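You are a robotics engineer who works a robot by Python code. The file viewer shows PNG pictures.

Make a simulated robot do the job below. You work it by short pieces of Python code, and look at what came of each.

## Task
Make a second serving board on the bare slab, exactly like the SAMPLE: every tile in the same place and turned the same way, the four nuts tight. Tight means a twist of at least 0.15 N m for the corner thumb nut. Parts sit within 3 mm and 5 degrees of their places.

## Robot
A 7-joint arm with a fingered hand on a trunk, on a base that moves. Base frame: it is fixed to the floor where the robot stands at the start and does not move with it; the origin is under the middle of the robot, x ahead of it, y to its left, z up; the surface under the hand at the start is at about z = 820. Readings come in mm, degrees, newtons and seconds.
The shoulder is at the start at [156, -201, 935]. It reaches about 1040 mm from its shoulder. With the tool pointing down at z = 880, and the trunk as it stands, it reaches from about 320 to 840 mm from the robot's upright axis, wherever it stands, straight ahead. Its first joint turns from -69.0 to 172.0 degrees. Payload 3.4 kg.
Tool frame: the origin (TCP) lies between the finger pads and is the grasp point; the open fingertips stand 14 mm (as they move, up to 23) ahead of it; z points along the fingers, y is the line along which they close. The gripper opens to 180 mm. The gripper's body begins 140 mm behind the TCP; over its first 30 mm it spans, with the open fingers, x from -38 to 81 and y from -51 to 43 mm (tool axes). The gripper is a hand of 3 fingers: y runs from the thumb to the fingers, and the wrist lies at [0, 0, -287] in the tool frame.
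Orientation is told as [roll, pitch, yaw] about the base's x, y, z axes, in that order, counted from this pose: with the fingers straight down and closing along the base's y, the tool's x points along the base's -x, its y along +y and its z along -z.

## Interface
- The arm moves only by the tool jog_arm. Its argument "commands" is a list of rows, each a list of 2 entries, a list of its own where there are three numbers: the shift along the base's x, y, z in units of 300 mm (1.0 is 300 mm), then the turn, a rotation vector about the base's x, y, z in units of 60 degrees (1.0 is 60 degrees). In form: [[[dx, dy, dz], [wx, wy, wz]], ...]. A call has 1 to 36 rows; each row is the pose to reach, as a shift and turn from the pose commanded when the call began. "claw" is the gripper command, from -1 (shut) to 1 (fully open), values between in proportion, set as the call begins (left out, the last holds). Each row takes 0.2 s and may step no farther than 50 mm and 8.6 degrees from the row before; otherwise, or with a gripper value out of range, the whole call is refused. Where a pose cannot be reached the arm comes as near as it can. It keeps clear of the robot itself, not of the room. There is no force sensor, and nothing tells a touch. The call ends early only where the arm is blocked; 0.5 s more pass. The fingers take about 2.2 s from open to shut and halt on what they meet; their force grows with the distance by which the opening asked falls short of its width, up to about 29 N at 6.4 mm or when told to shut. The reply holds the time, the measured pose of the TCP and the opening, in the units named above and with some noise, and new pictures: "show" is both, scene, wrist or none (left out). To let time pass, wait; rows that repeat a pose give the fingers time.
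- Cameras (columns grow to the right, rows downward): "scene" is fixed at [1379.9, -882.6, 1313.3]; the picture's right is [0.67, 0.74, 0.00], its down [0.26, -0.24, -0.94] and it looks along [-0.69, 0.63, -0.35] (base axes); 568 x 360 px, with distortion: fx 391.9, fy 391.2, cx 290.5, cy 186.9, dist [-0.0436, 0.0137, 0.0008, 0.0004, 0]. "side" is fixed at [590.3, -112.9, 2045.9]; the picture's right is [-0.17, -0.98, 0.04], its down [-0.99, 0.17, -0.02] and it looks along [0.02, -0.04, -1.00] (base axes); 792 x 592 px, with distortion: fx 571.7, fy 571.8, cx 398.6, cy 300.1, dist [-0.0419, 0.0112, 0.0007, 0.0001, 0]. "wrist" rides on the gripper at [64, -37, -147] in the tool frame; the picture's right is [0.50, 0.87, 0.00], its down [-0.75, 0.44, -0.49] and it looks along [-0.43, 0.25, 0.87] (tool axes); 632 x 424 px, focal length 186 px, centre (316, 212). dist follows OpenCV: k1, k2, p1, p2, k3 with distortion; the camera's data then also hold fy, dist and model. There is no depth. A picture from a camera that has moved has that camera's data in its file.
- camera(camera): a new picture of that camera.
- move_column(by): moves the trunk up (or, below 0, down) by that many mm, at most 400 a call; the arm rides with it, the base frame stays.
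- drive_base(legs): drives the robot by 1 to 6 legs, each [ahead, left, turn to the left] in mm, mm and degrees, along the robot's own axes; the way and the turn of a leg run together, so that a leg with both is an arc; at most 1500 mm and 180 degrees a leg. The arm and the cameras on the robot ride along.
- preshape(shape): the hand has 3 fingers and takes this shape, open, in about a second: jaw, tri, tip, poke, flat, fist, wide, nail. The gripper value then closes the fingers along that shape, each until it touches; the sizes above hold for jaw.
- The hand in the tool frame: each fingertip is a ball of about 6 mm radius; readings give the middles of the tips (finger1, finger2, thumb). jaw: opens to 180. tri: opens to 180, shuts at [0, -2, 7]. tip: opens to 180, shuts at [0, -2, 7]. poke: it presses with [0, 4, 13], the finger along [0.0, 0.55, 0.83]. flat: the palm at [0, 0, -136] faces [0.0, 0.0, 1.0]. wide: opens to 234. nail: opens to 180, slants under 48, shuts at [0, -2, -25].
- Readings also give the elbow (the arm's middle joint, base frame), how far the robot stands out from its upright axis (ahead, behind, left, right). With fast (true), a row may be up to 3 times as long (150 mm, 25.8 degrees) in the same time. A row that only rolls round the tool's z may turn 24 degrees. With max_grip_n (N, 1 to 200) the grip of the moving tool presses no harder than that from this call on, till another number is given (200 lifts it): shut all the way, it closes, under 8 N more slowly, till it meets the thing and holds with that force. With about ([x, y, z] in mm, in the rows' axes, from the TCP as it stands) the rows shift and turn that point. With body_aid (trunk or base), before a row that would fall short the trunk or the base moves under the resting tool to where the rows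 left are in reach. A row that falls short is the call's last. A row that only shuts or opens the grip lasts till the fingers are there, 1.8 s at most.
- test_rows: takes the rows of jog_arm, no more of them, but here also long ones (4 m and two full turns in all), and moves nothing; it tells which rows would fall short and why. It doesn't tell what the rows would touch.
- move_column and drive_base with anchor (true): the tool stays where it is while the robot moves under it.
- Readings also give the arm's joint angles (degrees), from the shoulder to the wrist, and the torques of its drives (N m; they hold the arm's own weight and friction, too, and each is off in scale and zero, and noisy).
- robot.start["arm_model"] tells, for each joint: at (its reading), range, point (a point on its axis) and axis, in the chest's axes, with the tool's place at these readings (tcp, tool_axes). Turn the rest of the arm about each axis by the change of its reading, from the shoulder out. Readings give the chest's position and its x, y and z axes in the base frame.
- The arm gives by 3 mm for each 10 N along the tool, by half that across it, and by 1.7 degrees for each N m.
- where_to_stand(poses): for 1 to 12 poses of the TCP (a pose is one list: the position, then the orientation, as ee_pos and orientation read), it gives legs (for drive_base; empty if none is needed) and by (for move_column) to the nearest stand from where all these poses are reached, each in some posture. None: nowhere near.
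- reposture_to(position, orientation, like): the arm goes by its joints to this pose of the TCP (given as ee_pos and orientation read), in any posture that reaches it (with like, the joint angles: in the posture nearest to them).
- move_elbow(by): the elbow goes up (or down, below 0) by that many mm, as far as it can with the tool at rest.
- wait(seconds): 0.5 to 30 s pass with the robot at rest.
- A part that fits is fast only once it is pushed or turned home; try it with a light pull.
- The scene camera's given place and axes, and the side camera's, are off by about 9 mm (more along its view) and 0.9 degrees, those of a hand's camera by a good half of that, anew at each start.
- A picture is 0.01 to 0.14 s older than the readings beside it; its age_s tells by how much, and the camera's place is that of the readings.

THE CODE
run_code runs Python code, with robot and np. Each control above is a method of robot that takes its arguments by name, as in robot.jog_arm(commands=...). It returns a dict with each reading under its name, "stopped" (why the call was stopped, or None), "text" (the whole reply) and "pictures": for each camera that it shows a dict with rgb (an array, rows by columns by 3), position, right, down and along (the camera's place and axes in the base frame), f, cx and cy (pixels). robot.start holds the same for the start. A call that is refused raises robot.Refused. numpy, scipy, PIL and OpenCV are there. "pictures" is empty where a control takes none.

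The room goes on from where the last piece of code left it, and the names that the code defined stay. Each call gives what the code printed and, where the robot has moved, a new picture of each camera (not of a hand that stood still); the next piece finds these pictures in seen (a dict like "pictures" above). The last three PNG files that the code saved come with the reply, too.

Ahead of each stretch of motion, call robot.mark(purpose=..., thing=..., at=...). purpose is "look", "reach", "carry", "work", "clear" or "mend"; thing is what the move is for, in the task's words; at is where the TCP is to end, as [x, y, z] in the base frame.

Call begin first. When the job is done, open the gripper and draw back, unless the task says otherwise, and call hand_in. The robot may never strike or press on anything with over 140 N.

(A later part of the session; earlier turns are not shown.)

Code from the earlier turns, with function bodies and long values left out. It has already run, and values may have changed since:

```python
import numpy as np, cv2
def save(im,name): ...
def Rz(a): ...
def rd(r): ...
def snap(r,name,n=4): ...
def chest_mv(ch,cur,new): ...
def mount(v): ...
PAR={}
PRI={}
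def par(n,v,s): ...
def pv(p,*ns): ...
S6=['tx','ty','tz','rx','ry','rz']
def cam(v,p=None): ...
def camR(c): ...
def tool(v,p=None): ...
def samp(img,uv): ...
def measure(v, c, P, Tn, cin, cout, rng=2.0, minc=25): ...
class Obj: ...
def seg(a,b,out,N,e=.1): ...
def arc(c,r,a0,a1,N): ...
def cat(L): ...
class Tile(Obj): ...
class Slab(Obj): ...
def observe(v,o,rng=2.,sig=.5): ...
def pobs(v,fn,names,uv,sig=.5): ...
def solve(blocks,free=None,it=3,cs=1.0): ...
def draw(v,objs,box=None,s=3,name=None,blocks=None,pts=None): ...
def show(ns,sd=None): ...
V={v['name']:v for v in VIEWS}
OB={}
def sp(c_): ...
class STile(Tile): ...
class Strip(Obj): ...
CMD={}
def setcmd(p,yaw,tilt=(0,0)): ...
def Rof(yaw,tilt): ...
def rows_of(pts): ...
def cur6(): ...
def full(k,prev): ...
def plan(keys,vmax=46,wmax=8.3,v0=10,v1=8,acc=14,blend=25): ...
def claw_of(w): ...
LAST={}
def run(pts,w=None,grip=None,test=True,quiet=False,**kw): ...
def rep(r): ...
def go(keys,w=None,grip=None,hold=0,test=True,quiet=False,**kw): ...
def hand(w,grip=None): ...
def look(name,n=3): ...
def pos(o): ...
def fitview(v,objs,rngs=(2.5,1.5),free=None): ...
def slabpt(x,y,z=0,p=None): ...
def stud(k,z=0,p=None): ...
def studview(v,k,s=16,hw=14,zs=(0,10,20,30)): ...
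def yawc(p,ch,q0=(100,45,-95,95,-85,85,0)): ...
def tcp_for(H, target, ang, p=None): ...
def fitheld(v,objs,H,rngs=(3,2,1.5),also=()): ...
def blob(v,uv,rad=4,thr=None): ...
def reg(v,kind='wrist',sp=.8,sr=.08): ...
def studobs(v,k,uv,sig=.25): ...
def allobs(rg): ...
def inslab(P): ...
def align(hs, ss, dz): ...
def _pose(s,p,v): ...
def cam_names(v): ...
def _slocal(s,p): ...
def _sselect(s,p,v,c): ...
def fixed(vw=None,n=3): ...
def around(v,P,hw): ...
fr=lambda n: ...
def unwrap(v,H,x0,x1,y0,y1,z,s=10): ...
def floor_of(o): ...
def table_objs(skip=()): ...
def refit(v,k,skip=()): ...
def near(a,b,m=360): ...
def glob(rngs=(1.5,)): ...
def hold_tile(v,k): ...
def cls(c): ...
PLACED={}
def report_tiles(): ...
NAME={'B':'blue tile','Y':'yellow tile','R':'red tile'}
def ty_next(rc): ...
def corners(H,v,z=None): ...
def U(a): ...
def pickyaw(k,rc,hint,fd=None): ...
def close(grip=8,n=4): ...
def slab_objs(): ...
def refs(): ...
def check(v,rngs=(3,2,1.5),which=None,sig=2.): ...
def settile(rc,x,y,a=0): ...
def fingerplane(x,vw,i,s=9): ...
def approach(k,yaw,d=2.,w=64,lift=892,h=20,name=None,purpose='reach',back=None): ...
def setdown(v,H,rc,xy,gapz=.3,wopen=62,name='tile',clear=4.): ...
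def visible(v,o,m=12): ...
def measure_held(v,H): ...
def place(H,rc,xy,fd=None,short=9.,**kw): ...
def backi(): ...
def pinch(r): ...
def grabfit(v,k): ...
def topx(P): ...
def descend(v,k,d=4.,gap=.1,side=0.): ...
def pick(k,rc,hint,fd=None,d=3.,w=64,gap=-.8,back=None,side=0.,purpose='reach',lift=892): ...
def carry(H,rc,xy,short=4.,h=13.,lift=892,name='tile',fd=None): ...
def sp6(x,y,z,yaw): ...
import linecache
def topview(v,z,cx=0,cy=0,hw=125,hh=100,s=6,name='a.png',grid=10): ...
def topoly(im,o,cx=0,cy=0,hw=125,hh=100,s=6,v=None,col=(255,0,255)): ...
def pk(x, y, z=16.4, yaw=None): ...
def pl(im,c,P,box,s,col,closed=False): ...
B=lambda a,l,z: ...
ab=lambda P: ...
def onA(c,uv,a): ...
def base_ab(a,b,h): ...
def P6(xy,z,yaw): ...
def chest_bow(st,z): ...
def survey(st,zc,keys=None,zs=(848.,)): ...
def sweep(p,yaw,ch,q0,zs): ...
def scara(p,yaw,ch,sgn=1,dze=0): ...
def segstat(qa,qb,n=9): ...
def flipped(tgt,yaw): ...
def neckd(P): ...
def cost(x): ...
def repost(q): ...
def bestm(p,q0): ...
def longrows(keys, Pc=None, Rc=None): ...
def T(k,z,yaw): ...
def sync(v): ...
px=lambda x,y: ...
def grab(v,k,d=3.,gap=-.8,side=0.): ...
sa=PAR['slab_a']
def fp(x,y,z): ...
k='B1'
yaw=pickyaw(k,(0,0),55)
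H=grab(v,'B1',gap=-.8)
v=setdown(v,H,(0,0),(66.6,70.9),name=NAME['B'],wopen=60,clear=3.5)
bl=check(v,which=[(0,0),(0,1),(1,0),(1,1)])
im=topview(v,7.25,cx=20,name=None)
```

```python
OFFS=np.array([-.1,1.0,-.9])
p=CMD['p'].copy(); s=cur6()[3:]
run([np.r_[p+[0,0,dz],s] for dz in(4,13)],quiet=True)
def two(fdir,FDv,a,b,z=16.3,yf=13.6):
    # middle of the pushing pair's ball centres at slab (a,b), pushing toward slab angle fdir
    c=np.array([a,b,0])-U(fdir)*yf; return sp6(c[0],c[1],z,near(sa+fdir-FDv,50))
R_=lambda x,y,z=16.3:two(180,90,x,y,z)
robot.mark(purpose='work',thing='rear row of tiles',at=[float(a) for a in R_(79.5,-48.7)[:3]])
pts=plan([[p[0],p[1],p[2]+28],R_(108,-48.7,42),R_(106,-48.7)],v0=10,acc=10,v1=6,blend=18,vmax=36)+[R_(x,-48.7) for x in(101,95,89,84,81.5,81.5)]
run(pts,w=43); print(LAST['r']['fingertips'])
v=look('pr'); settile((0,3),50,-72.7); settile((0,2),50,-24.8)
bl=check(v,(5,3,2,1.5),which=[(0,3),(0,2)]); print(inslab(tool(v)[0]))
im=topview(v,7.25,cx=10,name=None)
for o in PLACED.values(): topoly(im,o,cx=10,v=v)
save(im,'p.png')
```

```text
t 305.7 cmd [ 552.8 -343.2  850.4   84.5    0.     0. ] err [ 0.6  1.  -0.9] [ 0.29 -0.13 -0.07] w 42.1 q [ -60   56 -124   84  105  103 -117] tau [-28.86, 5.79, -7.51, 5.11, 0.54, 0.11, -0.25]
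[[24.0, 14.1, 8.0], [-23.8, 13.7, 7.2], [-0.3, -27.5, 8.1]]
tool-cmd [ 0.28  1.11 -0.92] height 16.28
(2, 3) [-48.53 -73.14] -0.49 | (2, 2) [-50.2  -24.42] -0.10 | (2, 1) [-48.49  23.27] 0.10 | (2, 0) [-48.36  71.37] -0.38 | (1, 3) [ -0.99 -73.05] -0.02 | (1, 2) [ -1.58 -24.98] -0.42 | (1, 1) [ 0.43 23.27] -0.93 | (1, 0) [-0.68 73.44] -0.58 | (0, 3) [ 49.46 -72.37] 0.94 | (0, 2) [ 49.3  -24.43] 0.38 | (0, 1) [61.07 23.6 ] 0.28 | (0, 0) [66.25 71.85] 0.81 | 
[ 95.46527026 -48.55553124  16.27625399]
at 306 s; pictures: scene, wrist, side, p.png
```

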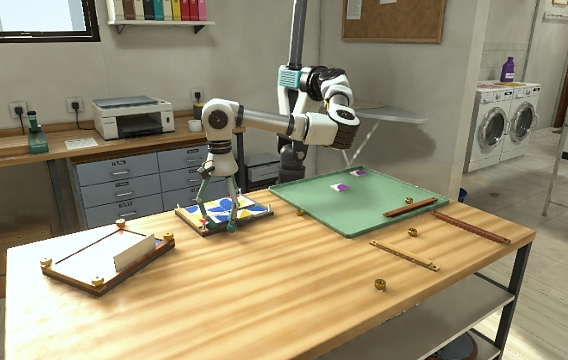

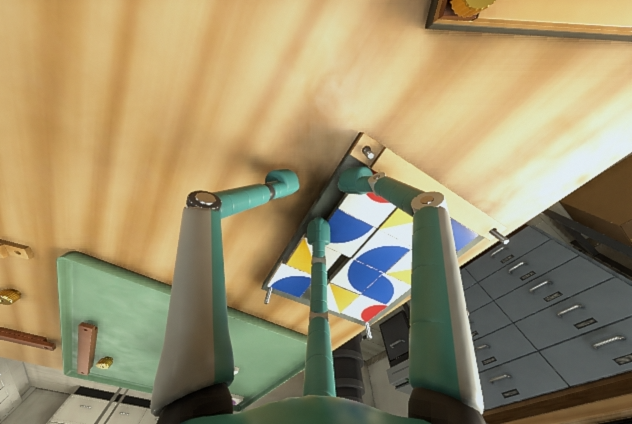

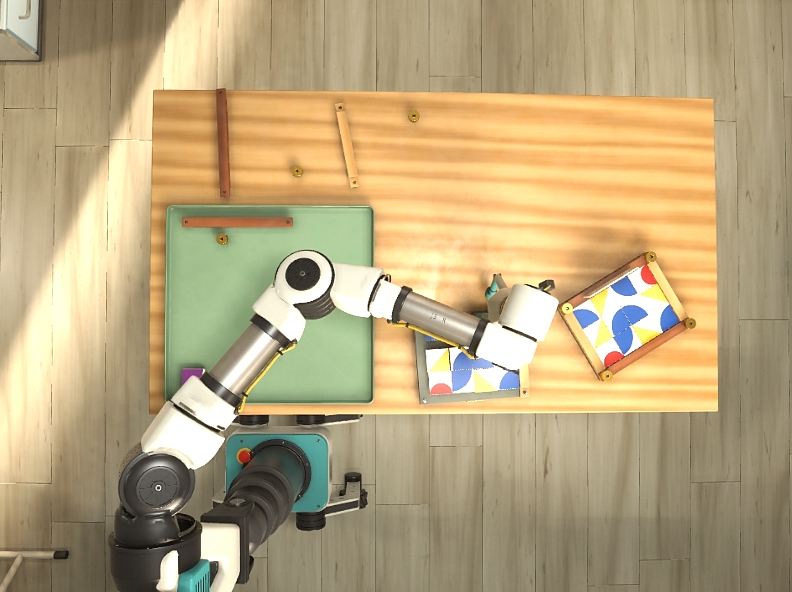

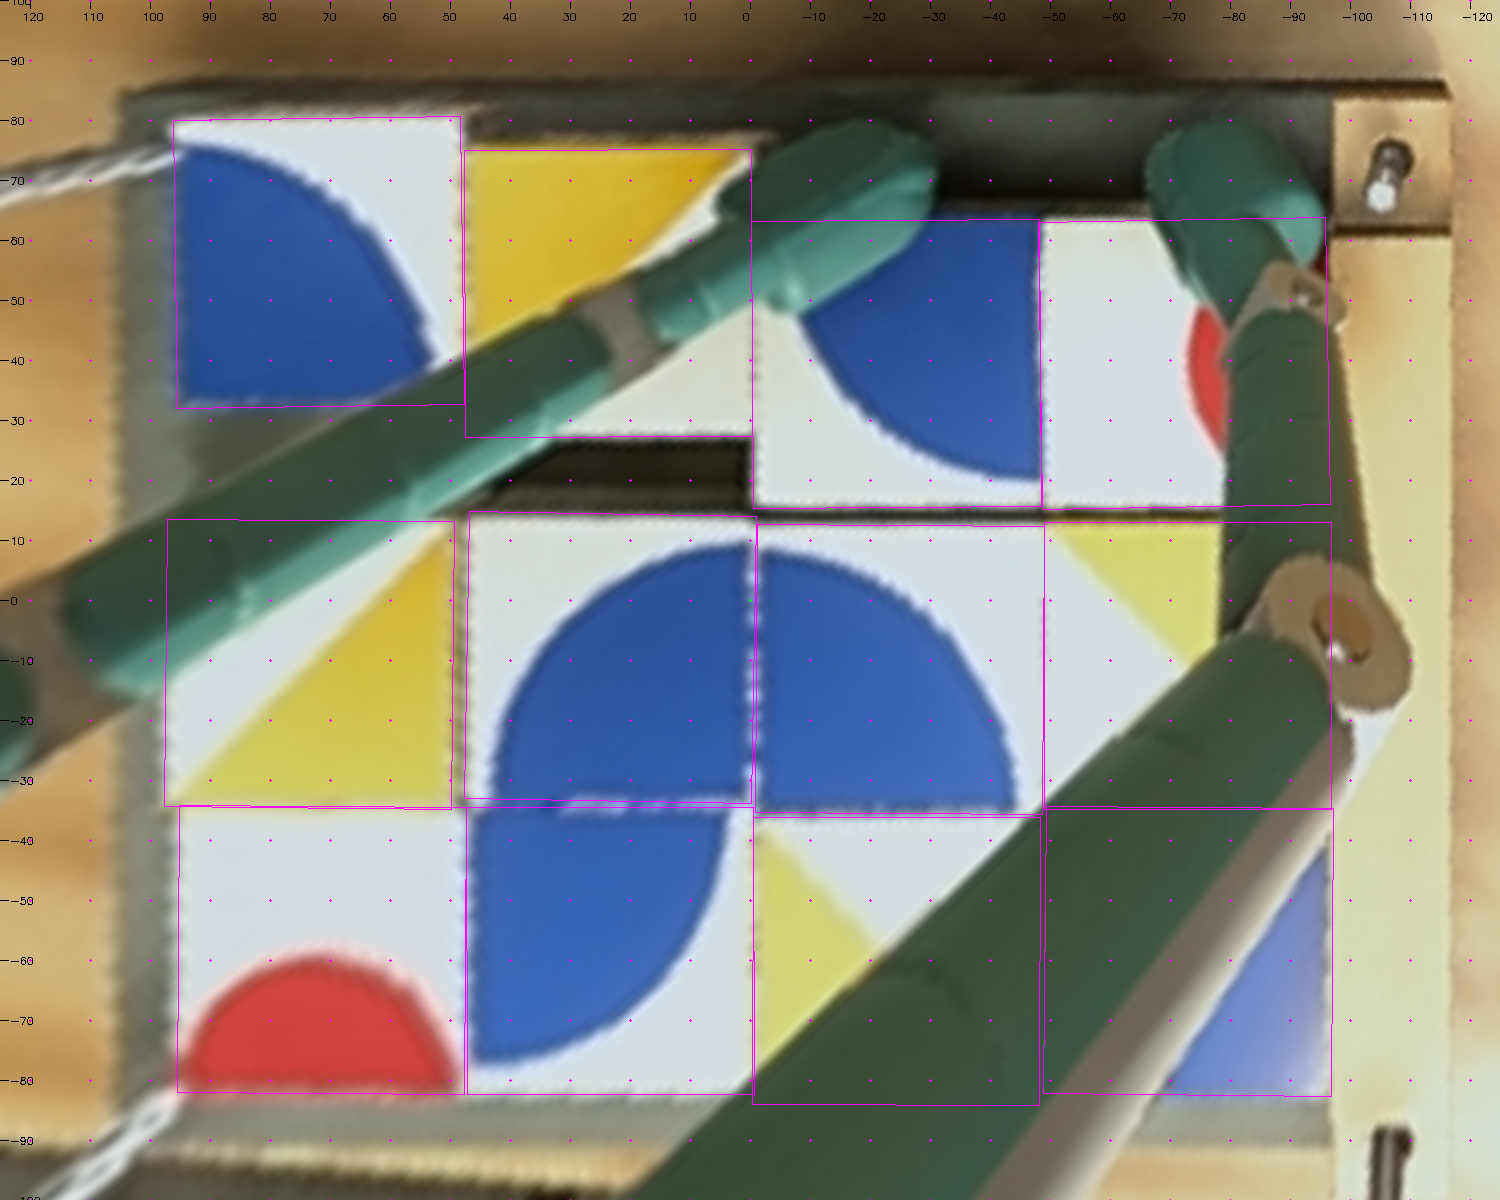

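```python
run([R_(79.9,-48.7)]*2,quiet=True)
robot.mark(purpose='work',thing='rear row of tiles',at=[float(a) for a in R_(80,47.5)[:3]])
pts=plan([R_(106,-44,16.8),R_(106,44,16.8),R_(102,47.5)],v0=8,acc=10,v1=6,blend=10,vmax=32)+[R_(x,47.5) for x in(97,91,86,82.3,80.4,80.4)]
run(pts)
v=look('pr'); settile((0,3),47.8,-72.6); settile((0,2),47.7,-24.6); settile((0,1),48.1,23.3); settile((0,0),48.1,71.6)
bl=check(v,(4,3,2,1.5),which=[(0,3),(0,2),(0,1),(0,0),(1,1),(1,0)]); print(inslab(tool(v)[0]))
im=topview(v,7.25,cx=0,name=None)
for o in PLACED.values(): topoly(im,o,cx=0,v=v)
save(im,'p.png')
```

```text
t 309.1 cmd [ 560.9 -247.4  850.4   84.5    0.     0. ] err [ 1.  -0.1 -0.2] [ 0.29 -0.13  0.03] w 42.1 q [ -50   70 -128  106   99  100 -126] tau [-21.48, 8.58, -8.37, 3.81, 0.53, 0.0, -0.23]
tool-cmd [ 0.87  0.56 -1.38] height 15.82
(2, 3) [-48.53 -73.14] -0.49 | (2, 2) [-50.2  -24.42] -0.10 | (2, 1) [-48.49  23.27] 0.10 | (2, 0) [-48.36  71.37] -0.38 | (1, 3) [ -0.99 -73.05] -0.02 | (1, 2) [ -1.58 -24.98] -0.42 | (1, 1) [-0.24 22.98] -0.26 | (1, 0) [-0.75 72.89] -0.30 | (0, 3) [ 48.12 -72.74] -0.06 | (0, 2) [ 48.06 -25.13] -0.07 | (0, 1) [49.49 23.99] 0.25 | (0, 0) [47.61 71.79] 1.32 | 
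[95.00902298 47.1522518  15.8224538 ]
at 309 s; pictures: scene, wrist, side, p.png
```

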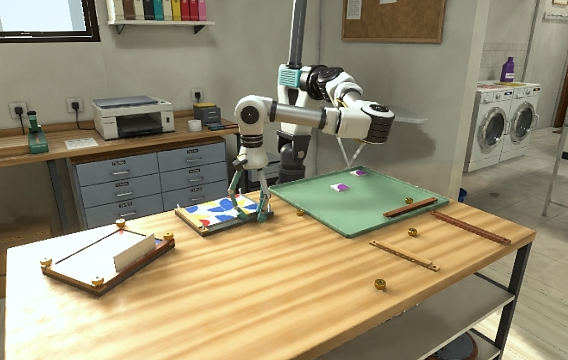

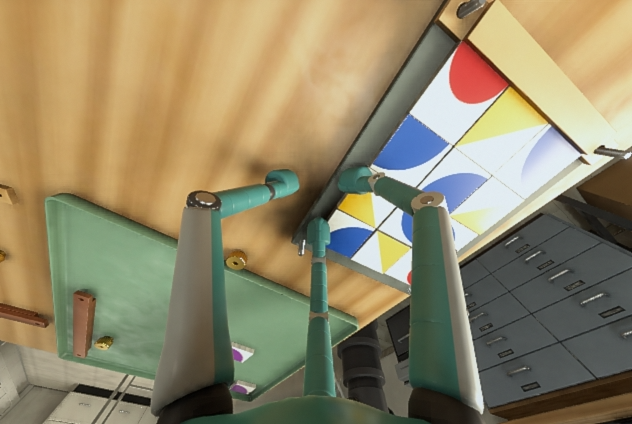

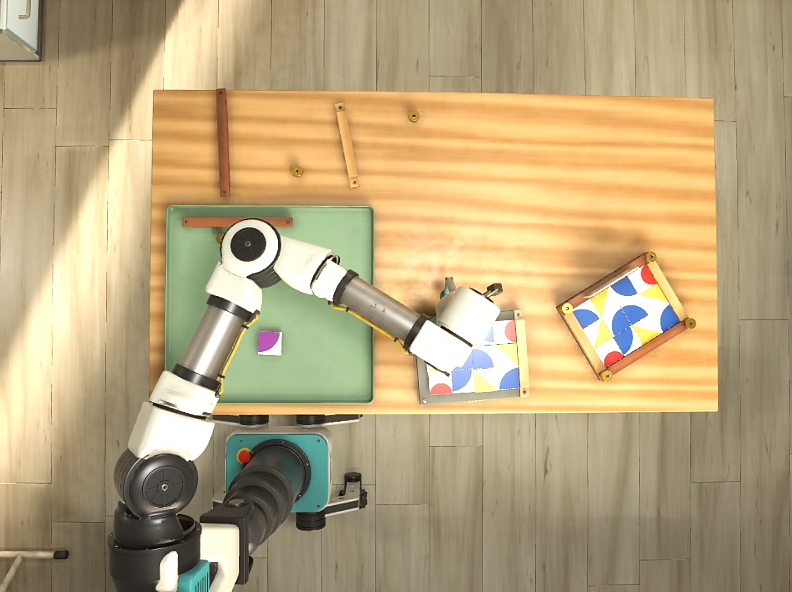

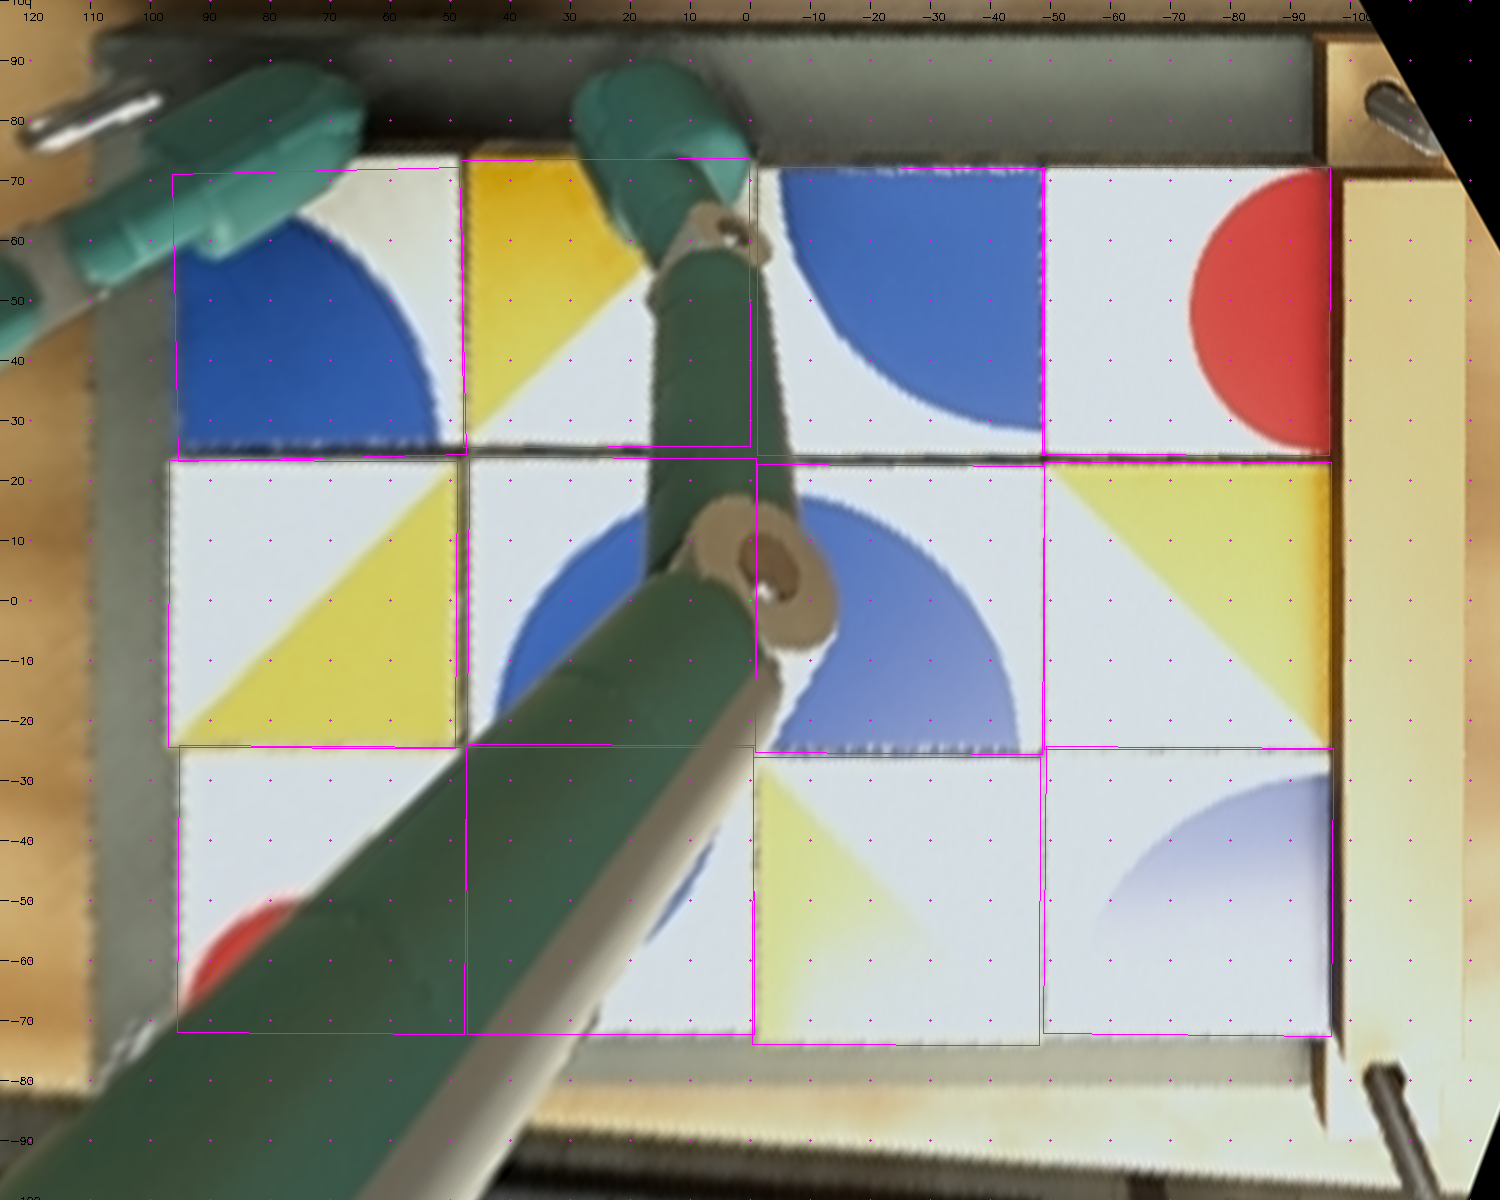

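```python
run([R_(78.8,47.5)]*2,quiet=True)
OFFS=np.array([.2,1.0,-1.0])
L_=lambda y,x,z=16.3:two(270,210,x,y,z)
robot.mark(purpose='work',thing='rows of tiles',at=[float(a) for a in L_(103.5,23.6)[:3]])
pts=plan([R_(84,47.5,22),R_(84,52,44),L_(113,23.6,44),L_(112,23.6)],v0=6,acc=10,v1=5,blend=12,vmax=32)+[L_(y,23.6) for y in(108.5,105.5,103.7,103.7)]
run(pts)
v=look('pl'); settile((0,1),47.9,23.3); settile((0,0),47.8,71.4); settile((1,0),-.7,71.4)
bl=check(v,(3,2,1.5),which=[rc for rc in PLACED if visible(v,PLACED[rc])],sig=1.); print(inslab(tool(v)[0]))
im=topview(v,7.25,cx=0,name=None)
for o in PLACED.values(): topoly(im,o,cx=0,v=v)
save(im,'p.png')
```

```text
t 312.5 cmd [ 497.3 -171.1  850.5   54.5    0.     0. ] err [-1.   1.5  0.1] [ 0.1  -0.2   0.03] w 42.1 q [ -49   75 -126  125   95   98 -112] tau [-19.66, 8.15, -8.42, 2.57, 0.97, 0.01, -0.22]
tool-cmd [-0.87  1.1  -0.27] height 17.03
(2, 3) [-48.53 -73.14] -0.49 | (2, 2) [-50.2  -24.42] -0.10 | (2, 1) [-48.4   23.31] -0.42 | (2, 0) [-47.89  71.24] -0.57 | (1, 3) [ -0.99 -73.05] -0.02 | (1, 2) [ -1.58 -24.98] -0.42 | (1, 1) [ 0.74 23.11] -0.57 | (1, 0) [-0.69 72.65] -0.23 | (0, 3) [ 48.12 -72.74] -0.06 | (0, 2) [ 48.06 -25.13] -0.07 | (0, 1) [48.26 23.73] -0.46 | (0, 0) [48.45 71.76] 0.29 | 
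[ 22.52829371 117.29548869  17.031152  ]
at 313 s; pictures: scene, wrist, side, p.png
```

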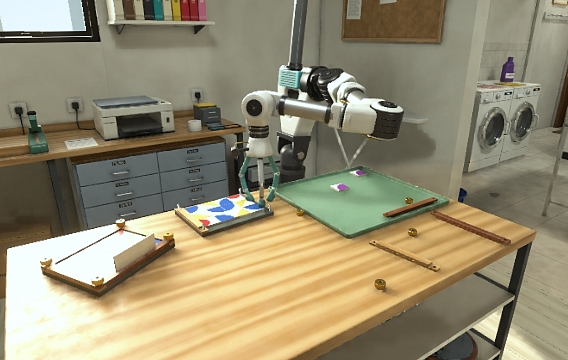

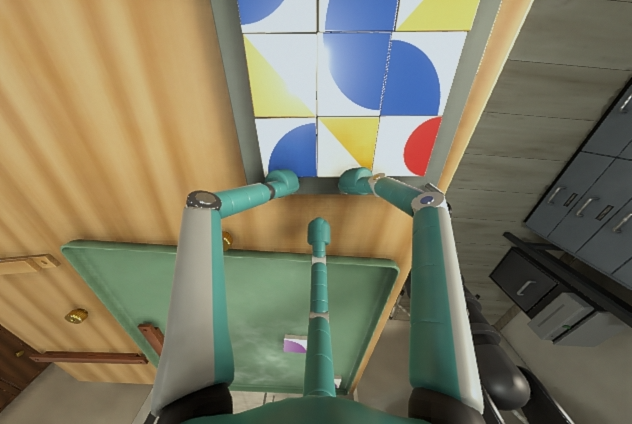

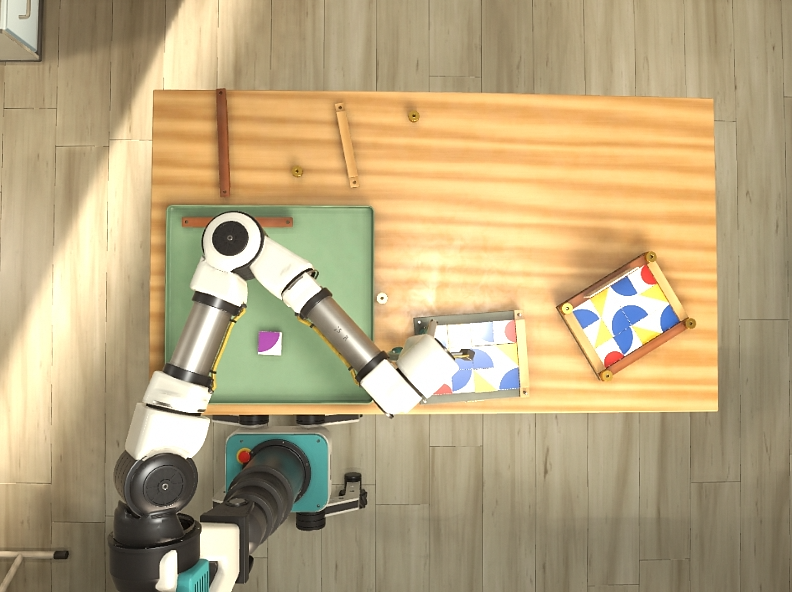

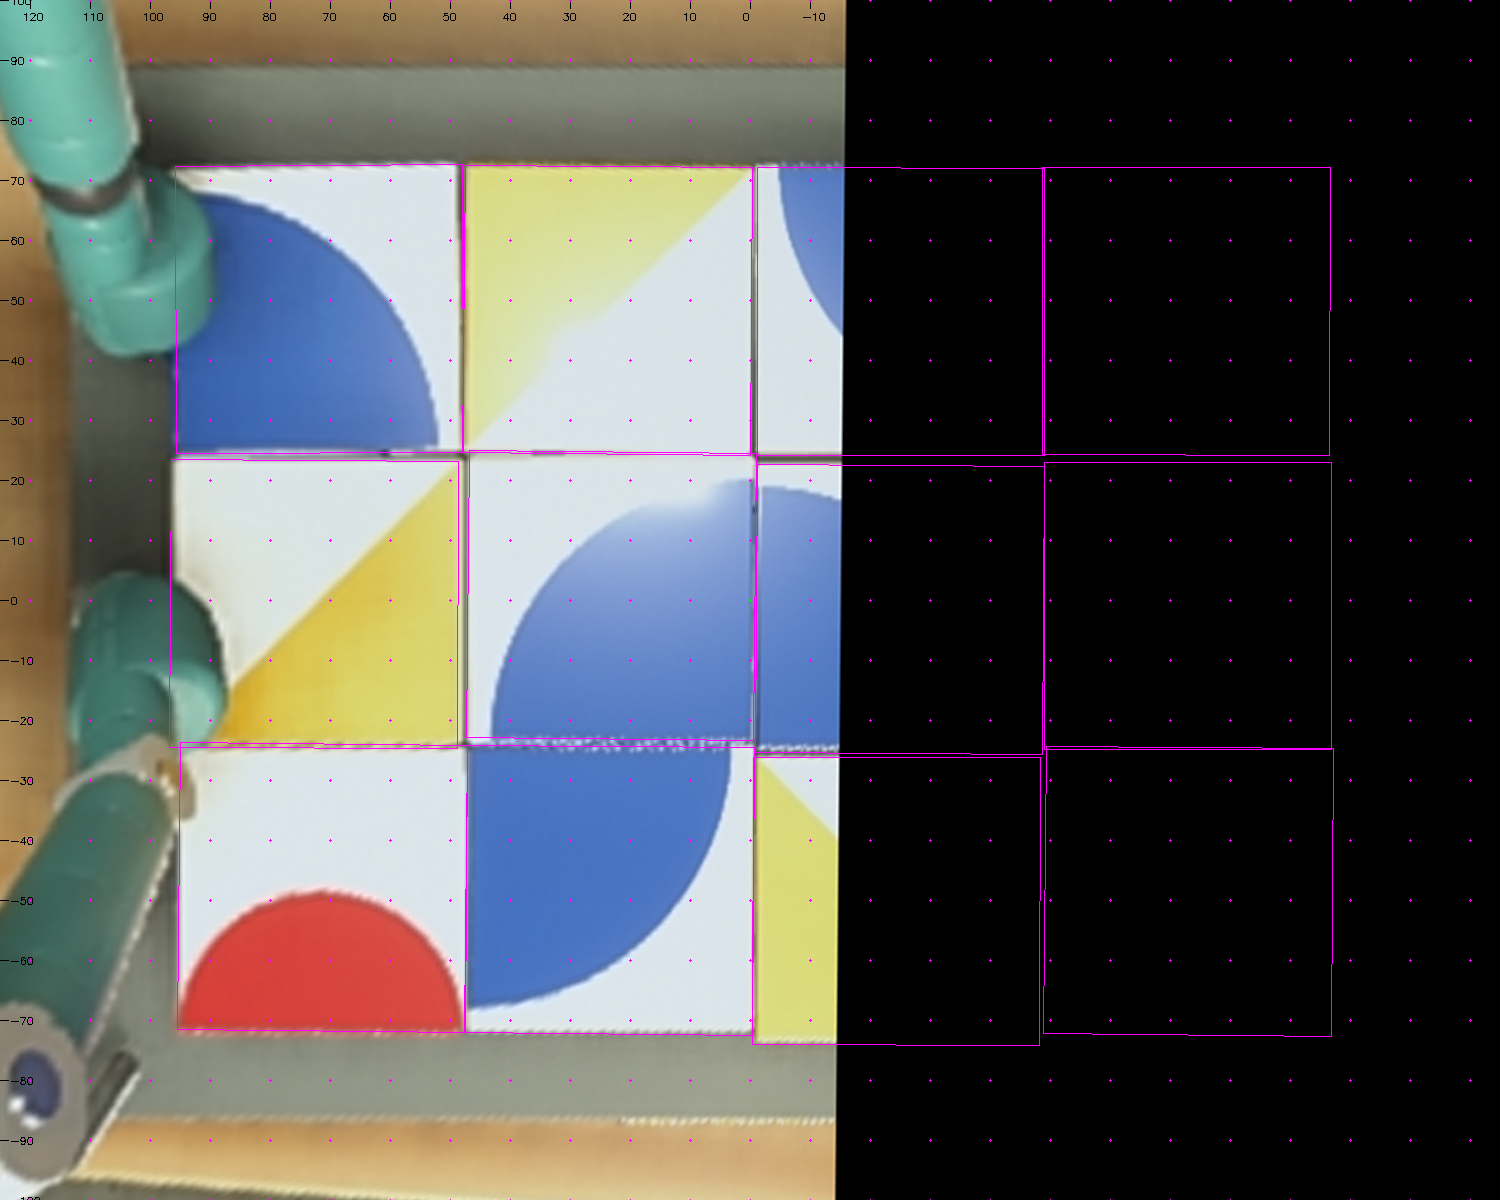

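```python
run([L_(102.5,23.6)]*2)
v=look('pl'); settile((0,0),48.4,71.3); settile((1,0),-.7,71.4)
bl=check(v,(3,2,1.5),which=[rc for rc in PLACED if visible(v,PLACED[rc])],sig=1.); print(inslab(tool(v)[0]))
im=topview(v,7.25,cx=0,cy=60,hw=70,s=8,name=None)
for o in PLACED.values(): topoly(im,o,cx=0,cy=60,hw=70,s=8,v=v)
save(im,'a.png')
robot.mark(purpose='work',thing='rear row of tiles',at=[float(a) for a in R_(79,47.5)[:3]])
pts=plan([L_(108,23.6,22),L_(108,28,44),R_(88,47.5,44),R_(87,47.5)],v0=6,acc=10,v1=5,blend=12,vmax=32)+[R_(x,47.5) for x in(83.5,80.5,79,79)]
run(pts)
v=look('pr')
bl=check(v,(3,2,1.5),which=[(0,1),(0,0),(1,1),(1,0),(0,2),(0,3)],sig=1.); print(inslab(tool(v)[0]))
im=topview(v,7.25,cx=0,name=None)
for o in PLACED.values(): topoly(im,o,cx=0,v=v)
save(im,'p.png')
```

```text
t 314.0 cmd [ 497.2 -172.3  850.5   54.5    0.     0. ] err [-0.7 -0.7 -0.9] [ 0.02 -0.14  0.03] w 43.7 q [ -49   75 -126  125   96   98 -111] tau [-18.38, 8.19, -8.22, 1.78, 1.21, -0.25, -0.18]
tool-cmd [-0.2  -0.07 -0.56] height 16.74
(2, 3) [-48.53 -73.14] -0.49 | (2, 2) [-50.2  -24.42] -0.10 | (2, 1) [-48.74  23.14] -0.61 | (2, 0) [-47.97  71.38] -0.50 | (1, 3) [ -0.99 -73.05] -0.02 | (1, 2) [ -1.58 -24.98] -0.42 | (1, 1) [ 0.52 23.24] -0.76 | (1, 0) [-0.88 72.1 ] -0.11 | (0, 3) [ 48.12 -72.74] -0.06 | (0, 2) [ 48.06 -25.13] -0.07 | (0, 1) [48.31 23.47] -0.17 | (0, 0) [48.39 70.57] -0.25 | 
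[ 23.30353156 114.99696098  16.74260827]
t 316.9 cmd [ 559.3 -247.2  850.5   84.5    0.     0. ] err [ 0.2  0.2 -1.4] [ 0.38 -0.24  0.03] w 43.1 q [ -52   70 -127  106   98  100 -126] tau [-23.09, 7.59, -8.42, 3.16, 0.53, -0.13, -0.17]
tool-cmd [-0.18 -0.05 -1.41] height 15.89
(2, 3) [-48.53 -73.14] -0.49 | (2, 2) [-50.2  -24.42] -0.10 | (2, 1) [-48.74  23.14] -0.61 | (2, 0) [-47.97  71.38] -0.50 | (1, 3) [ -0.99 -73.05] -0.02 | (1, 2) [ -1.58 -24.98] -0.42 | (1, 1) [ 0.15 22.86] -0.90 | (1, 0) [-0.5 70.9] -0.23 | (0, 3) [ 48.15 -72.71] -0.00 | (0, 2) [ 48.08 -25.08] 0.02 | (0, 1) [47.4  23.01] -0.18 | (0, 0) [47.61 70.81] -0.01 | 
[92.32447534 46.42280558 15.88531578]
at 317 s; pictures: scene, wrist, side, a.png, p.png
```

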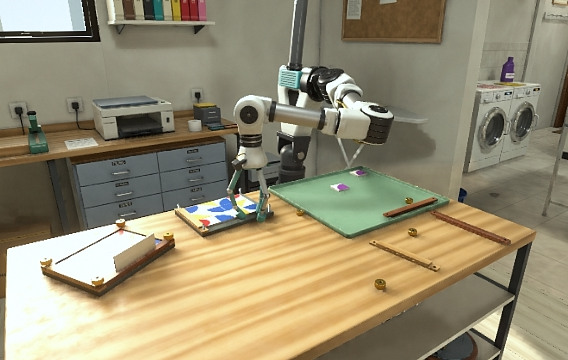

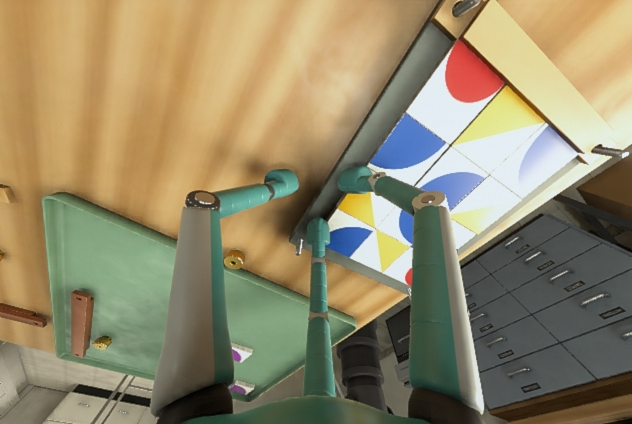

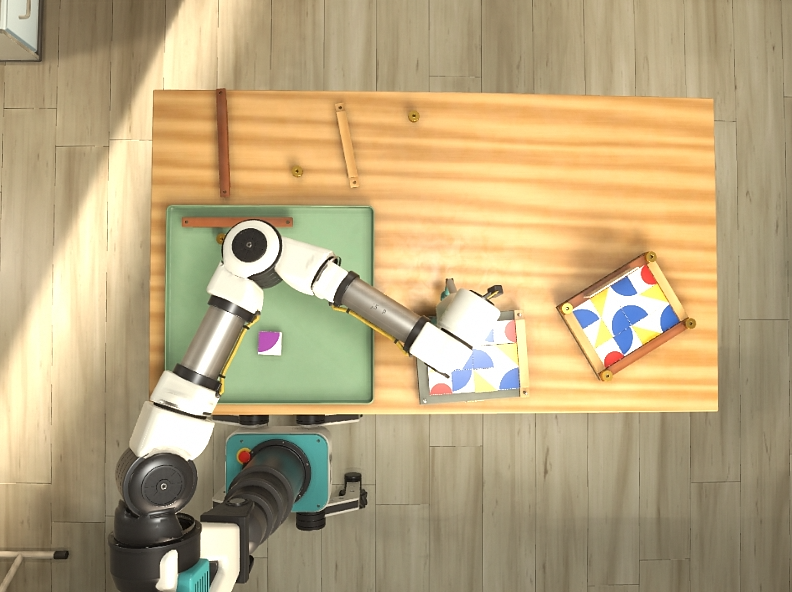

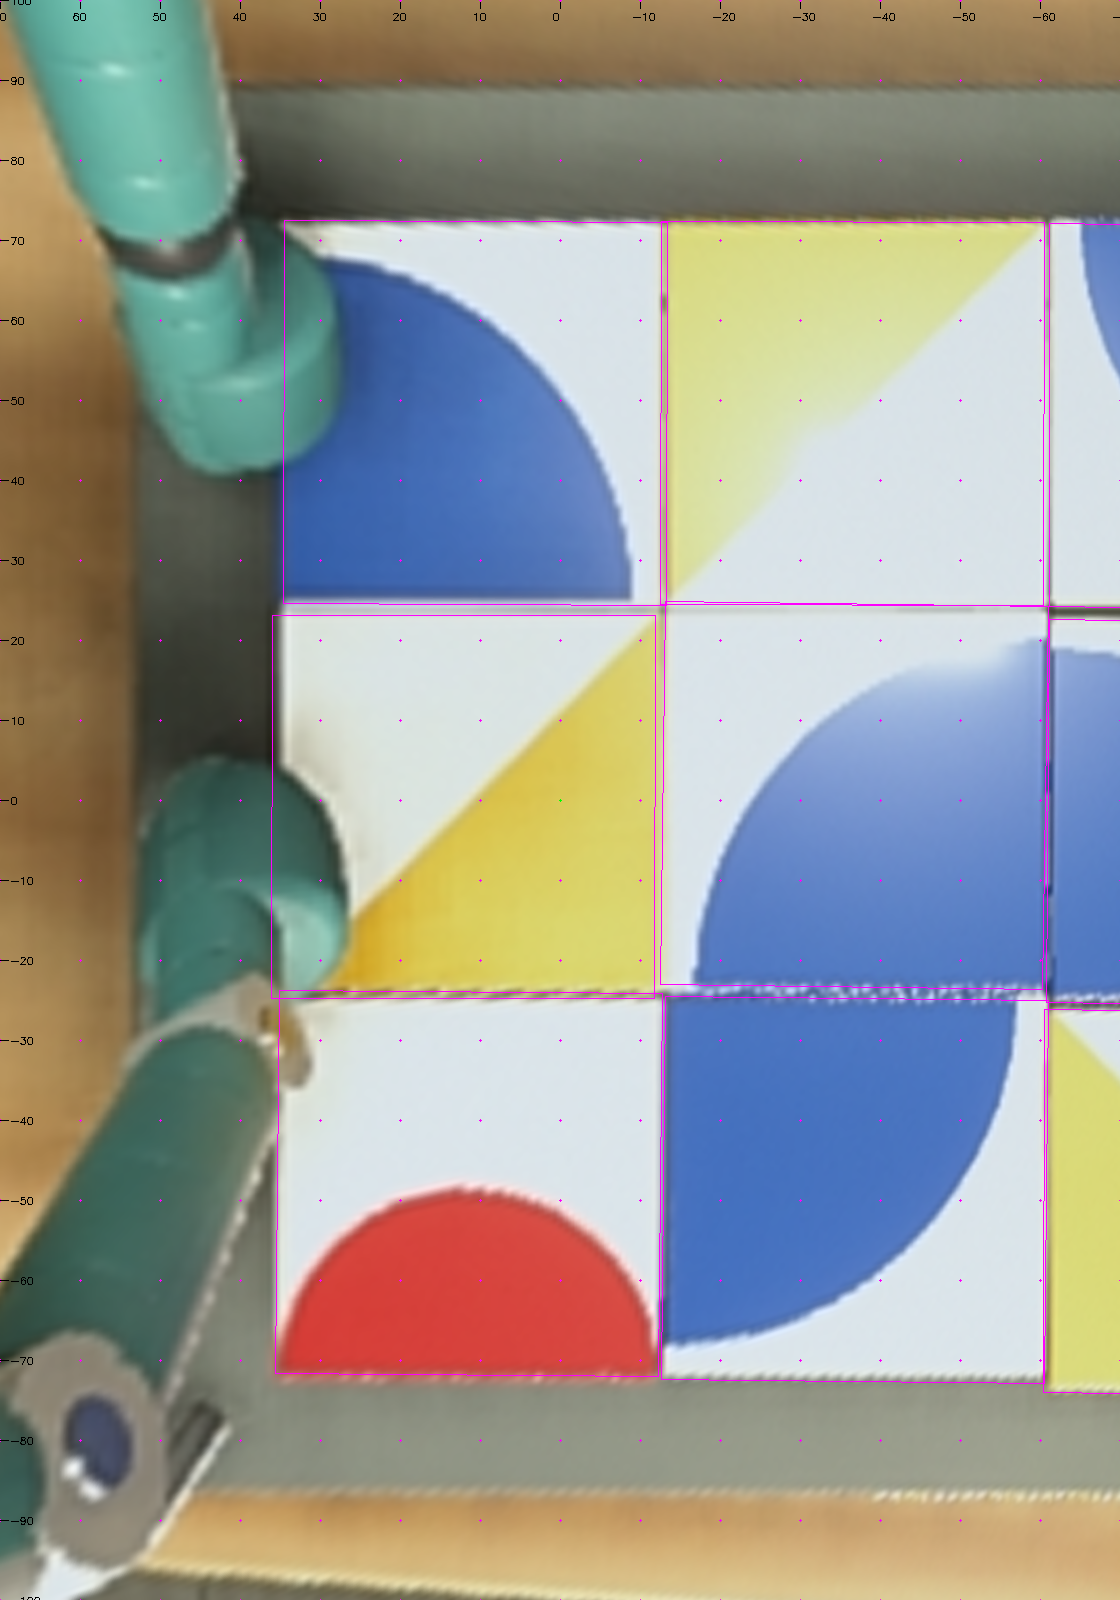

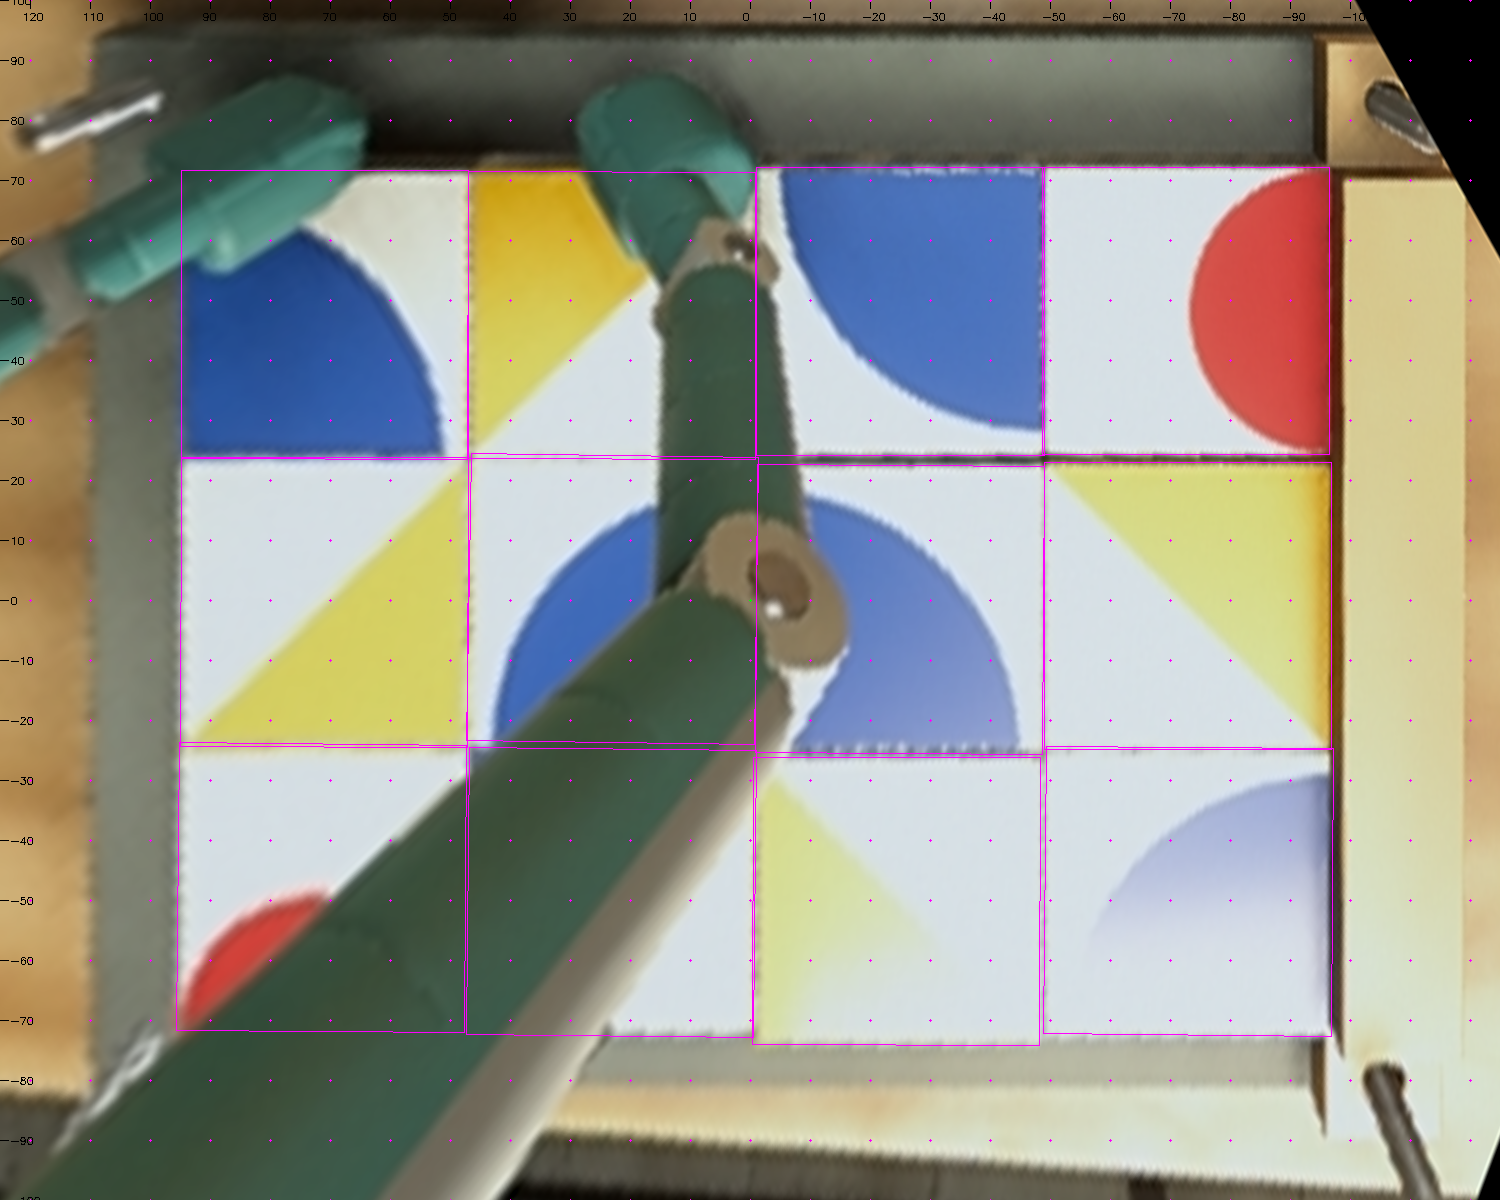

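```python
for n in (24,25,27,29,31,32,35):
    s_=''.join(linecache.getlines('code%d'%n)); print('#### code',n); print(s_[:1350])
for nm in('L2pre1','L2dn2','L2gr3','L2h4','L2h8'):
    x=V[nm]; print(nm,x['r']['fingertips'],x['r']['width'],x['cmd'].round(1))
show(['L2h_'+s for s in S6])
```

```text
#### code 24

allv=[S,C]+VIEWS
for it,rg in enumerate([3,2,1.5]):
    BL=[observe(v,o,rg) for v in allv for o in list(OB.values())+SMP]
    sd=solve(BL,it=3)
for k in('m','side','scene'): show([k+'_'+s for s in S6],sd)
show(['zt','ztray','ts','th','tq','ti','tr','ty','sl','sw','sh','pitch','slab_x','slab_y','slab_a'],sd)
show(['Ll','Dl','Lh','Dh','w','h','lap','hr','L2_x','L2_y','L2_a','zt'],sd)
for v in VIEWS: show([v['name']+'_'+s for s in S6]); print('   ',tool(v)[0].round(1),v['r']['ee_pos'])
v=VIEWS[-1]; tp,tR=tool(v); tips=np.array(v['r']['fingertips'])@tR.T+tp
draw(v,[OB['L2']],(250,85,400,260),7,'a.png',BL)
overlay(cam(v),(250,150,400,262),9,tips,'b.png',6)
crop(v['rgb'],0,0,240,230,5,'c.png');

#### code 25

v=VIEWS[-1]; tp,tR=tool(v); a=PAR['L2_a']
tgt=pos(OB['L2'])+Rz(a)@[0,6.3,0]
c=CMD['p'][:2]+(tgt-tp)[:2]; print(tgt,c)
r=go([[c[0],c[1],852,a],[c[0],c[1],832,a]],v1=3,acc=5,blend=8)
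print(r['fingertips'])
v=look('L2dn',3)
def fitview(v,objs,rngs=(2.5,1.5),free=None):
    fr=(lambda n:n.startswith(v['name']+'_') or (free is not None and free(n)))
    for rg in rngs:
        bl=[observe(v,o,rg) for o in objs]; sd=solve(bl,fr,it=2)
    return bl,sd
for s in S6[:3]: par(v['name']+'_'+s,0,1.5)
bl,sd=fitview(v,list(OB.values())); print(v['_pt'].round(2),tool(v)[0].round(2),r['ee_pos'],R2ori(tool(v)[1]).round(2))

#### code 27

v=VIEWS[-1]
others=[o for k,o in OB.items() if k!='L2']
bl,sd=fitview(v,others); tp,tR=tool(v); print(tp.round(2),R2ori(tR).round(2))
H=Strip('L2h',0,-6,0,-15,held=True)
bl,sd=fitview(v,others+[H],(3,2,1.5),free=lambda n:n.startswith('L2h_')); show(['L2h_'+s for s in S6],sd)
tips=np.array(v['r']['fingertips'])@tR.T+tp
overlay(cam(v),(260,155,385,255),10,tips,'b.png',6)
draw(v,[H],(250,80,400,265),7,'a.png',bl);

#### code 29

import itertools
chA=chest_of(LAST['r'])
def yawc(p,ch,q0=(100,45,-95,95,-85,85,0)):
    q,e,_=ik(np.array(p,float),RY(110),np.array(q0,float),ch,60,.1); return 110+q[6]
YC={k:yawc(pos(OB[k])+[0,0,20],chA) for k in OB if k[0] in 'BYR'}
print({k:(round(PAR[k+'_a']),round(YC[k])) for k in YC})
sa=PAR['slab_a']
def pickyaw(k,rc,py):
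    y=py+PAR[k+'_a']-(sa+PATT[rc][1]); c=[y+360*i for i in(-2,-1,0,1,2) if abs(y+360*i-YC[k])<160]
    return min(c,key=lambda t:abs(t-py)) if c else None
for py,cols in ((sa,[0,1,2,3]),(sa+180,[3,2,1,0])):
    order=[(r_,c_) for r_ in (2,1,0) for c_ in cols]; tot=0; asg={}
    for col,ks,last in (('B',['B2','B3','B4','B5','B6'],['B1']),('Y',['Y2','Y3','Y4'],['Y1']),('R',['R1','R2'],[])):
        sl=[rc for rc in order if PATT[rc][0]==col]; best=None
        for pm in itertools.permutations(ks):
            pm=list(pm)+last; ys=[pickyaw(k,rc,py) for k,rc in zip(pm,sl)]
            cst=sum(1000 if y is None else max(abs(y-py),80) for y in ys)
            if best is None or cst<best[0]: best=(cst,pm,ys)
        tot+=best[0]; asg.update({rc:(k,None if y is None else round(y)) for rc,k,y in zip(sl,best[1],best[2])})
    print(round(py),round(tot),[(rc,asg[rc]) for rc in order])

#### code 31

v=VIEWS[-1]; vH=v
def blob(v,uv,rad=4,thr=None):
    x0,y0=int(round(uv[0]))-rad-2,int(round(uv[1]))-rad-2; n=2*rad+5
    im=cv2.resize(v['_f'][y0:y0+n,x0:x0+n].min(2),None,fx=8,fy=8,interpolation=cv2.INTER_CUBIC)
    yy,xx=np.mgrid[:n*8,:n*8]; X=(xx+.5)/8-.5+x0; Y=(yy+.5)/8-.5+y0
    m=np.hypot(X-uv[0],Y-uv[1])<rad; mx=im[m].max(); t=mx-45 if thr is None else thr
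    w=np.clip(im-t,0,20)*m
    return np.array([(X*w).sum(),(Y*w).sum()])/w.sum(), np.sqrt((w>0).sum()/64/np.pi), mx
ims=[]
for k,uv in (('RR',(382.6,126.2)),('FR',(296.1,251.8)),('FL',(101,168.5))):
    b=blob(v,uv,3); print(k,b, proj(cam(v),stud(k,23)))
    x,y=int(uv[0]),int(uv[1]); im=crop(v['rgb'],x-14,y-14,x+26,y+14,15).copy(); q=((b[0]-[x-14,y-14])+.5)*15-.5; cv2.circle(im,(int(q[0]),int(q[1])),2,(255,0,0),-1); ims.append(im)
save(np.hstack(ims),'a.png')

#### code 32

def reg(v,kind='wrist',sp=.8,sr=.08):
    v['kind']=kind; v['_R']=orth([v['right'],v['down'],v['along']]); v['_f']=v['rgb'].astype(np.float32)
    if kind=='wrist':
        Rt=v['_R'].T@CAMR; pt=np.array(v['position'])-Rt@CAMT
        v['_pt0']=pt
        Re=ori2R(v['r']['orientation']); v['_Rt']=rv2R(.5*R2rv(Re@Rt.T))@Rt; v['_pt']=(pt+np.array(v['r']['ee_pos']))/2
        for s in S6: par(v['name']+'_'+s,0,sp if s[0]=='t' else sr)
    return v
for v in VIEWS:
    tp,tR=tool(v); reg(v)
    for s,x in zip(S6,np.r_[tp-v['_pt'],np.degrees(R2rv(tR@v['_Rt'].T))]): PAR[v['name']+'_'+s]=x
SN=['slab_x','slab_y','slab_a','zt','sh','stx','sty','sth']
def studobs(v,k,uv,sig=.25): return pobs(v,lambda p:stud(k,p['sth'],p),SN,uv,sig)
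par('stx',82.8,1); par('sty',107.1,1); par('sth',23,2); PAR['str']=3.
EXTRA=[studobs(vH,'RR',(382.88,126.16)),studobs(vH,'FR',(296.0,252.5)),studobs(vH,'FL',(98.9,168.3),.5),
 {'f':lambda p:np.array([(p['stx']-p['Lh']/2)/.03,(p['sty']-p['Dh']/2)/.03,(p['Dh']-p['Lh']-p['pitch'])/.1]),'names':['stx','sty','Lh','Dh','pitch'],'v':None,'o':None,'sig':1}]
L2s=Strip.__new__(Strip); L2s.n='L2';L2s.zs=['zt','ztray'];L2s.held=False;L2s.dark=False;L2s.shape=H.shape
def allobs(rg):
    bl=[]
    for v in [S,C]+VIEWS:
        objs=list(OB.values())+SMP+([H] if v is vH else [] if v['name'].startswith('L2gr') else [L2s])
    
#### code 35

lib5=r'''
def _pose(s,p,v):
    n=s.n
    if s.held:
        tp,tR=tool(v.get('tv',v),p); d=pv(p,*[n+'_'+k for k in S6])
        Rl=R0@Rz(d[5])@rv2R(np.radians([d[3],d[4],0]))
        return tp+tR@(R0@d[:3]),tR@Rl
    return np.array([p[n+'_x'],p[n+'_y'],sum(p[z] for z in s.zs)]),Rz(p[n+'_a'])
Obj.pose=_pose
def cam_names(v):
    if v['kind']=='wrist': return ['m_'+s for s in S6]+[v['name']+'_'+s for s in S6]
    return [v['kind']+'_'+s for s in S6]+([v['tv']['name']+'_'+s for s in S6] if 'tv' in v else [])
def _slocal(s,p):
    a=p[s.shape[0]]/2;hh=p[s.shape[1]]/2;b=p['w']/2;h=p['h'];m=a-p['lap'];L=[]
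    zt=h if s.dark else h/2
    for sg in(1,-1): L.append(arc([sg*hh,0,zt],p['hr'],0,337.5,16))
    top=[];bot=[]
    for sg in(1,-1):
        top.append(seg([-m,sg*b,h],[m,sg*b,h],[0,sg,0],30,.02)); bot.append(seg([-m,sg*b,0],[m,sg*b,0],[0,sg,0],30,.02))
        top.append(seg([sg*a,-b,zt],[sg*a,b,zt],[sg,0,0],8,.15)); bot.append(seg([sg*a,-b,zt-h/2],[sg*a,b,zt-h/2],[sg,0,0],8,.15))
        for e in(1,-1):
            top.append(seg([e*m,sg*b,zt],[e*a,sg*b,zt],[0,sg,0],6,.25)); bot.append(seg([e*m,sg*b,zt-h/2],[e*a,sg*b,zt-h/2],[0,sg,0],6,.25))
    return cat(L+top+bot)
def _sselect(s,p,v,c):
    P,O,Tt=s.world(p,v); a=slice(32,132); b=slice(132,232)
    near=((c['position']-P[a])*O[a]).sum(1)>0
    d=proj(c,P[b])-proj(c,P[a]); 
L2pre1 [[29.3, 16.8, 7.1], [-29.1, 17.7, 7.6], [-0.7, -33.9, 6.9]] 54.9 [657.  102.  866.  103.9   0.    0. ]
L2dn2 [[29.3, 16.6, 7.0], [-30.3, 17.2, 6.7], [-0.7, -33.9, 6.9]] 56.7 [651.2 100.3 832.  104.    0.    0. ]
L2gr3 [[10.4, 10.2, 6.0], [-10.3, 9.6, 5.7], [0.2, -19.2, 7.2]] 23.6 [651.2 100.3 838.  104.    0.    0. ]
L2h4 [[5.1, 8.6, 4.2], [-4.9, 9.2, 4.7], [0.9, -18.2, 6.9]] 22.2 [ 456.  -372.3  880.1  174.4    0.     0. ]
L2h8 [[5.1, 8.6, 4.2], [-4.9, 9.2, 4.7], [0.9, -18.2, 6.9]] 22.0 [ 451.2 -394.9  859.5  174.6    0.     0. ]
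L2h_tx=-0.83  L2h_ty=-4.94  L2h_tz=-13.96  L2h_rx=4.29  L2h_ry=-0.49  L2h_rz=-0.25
at 317 s; pictures: none, as the robot has not moved
```

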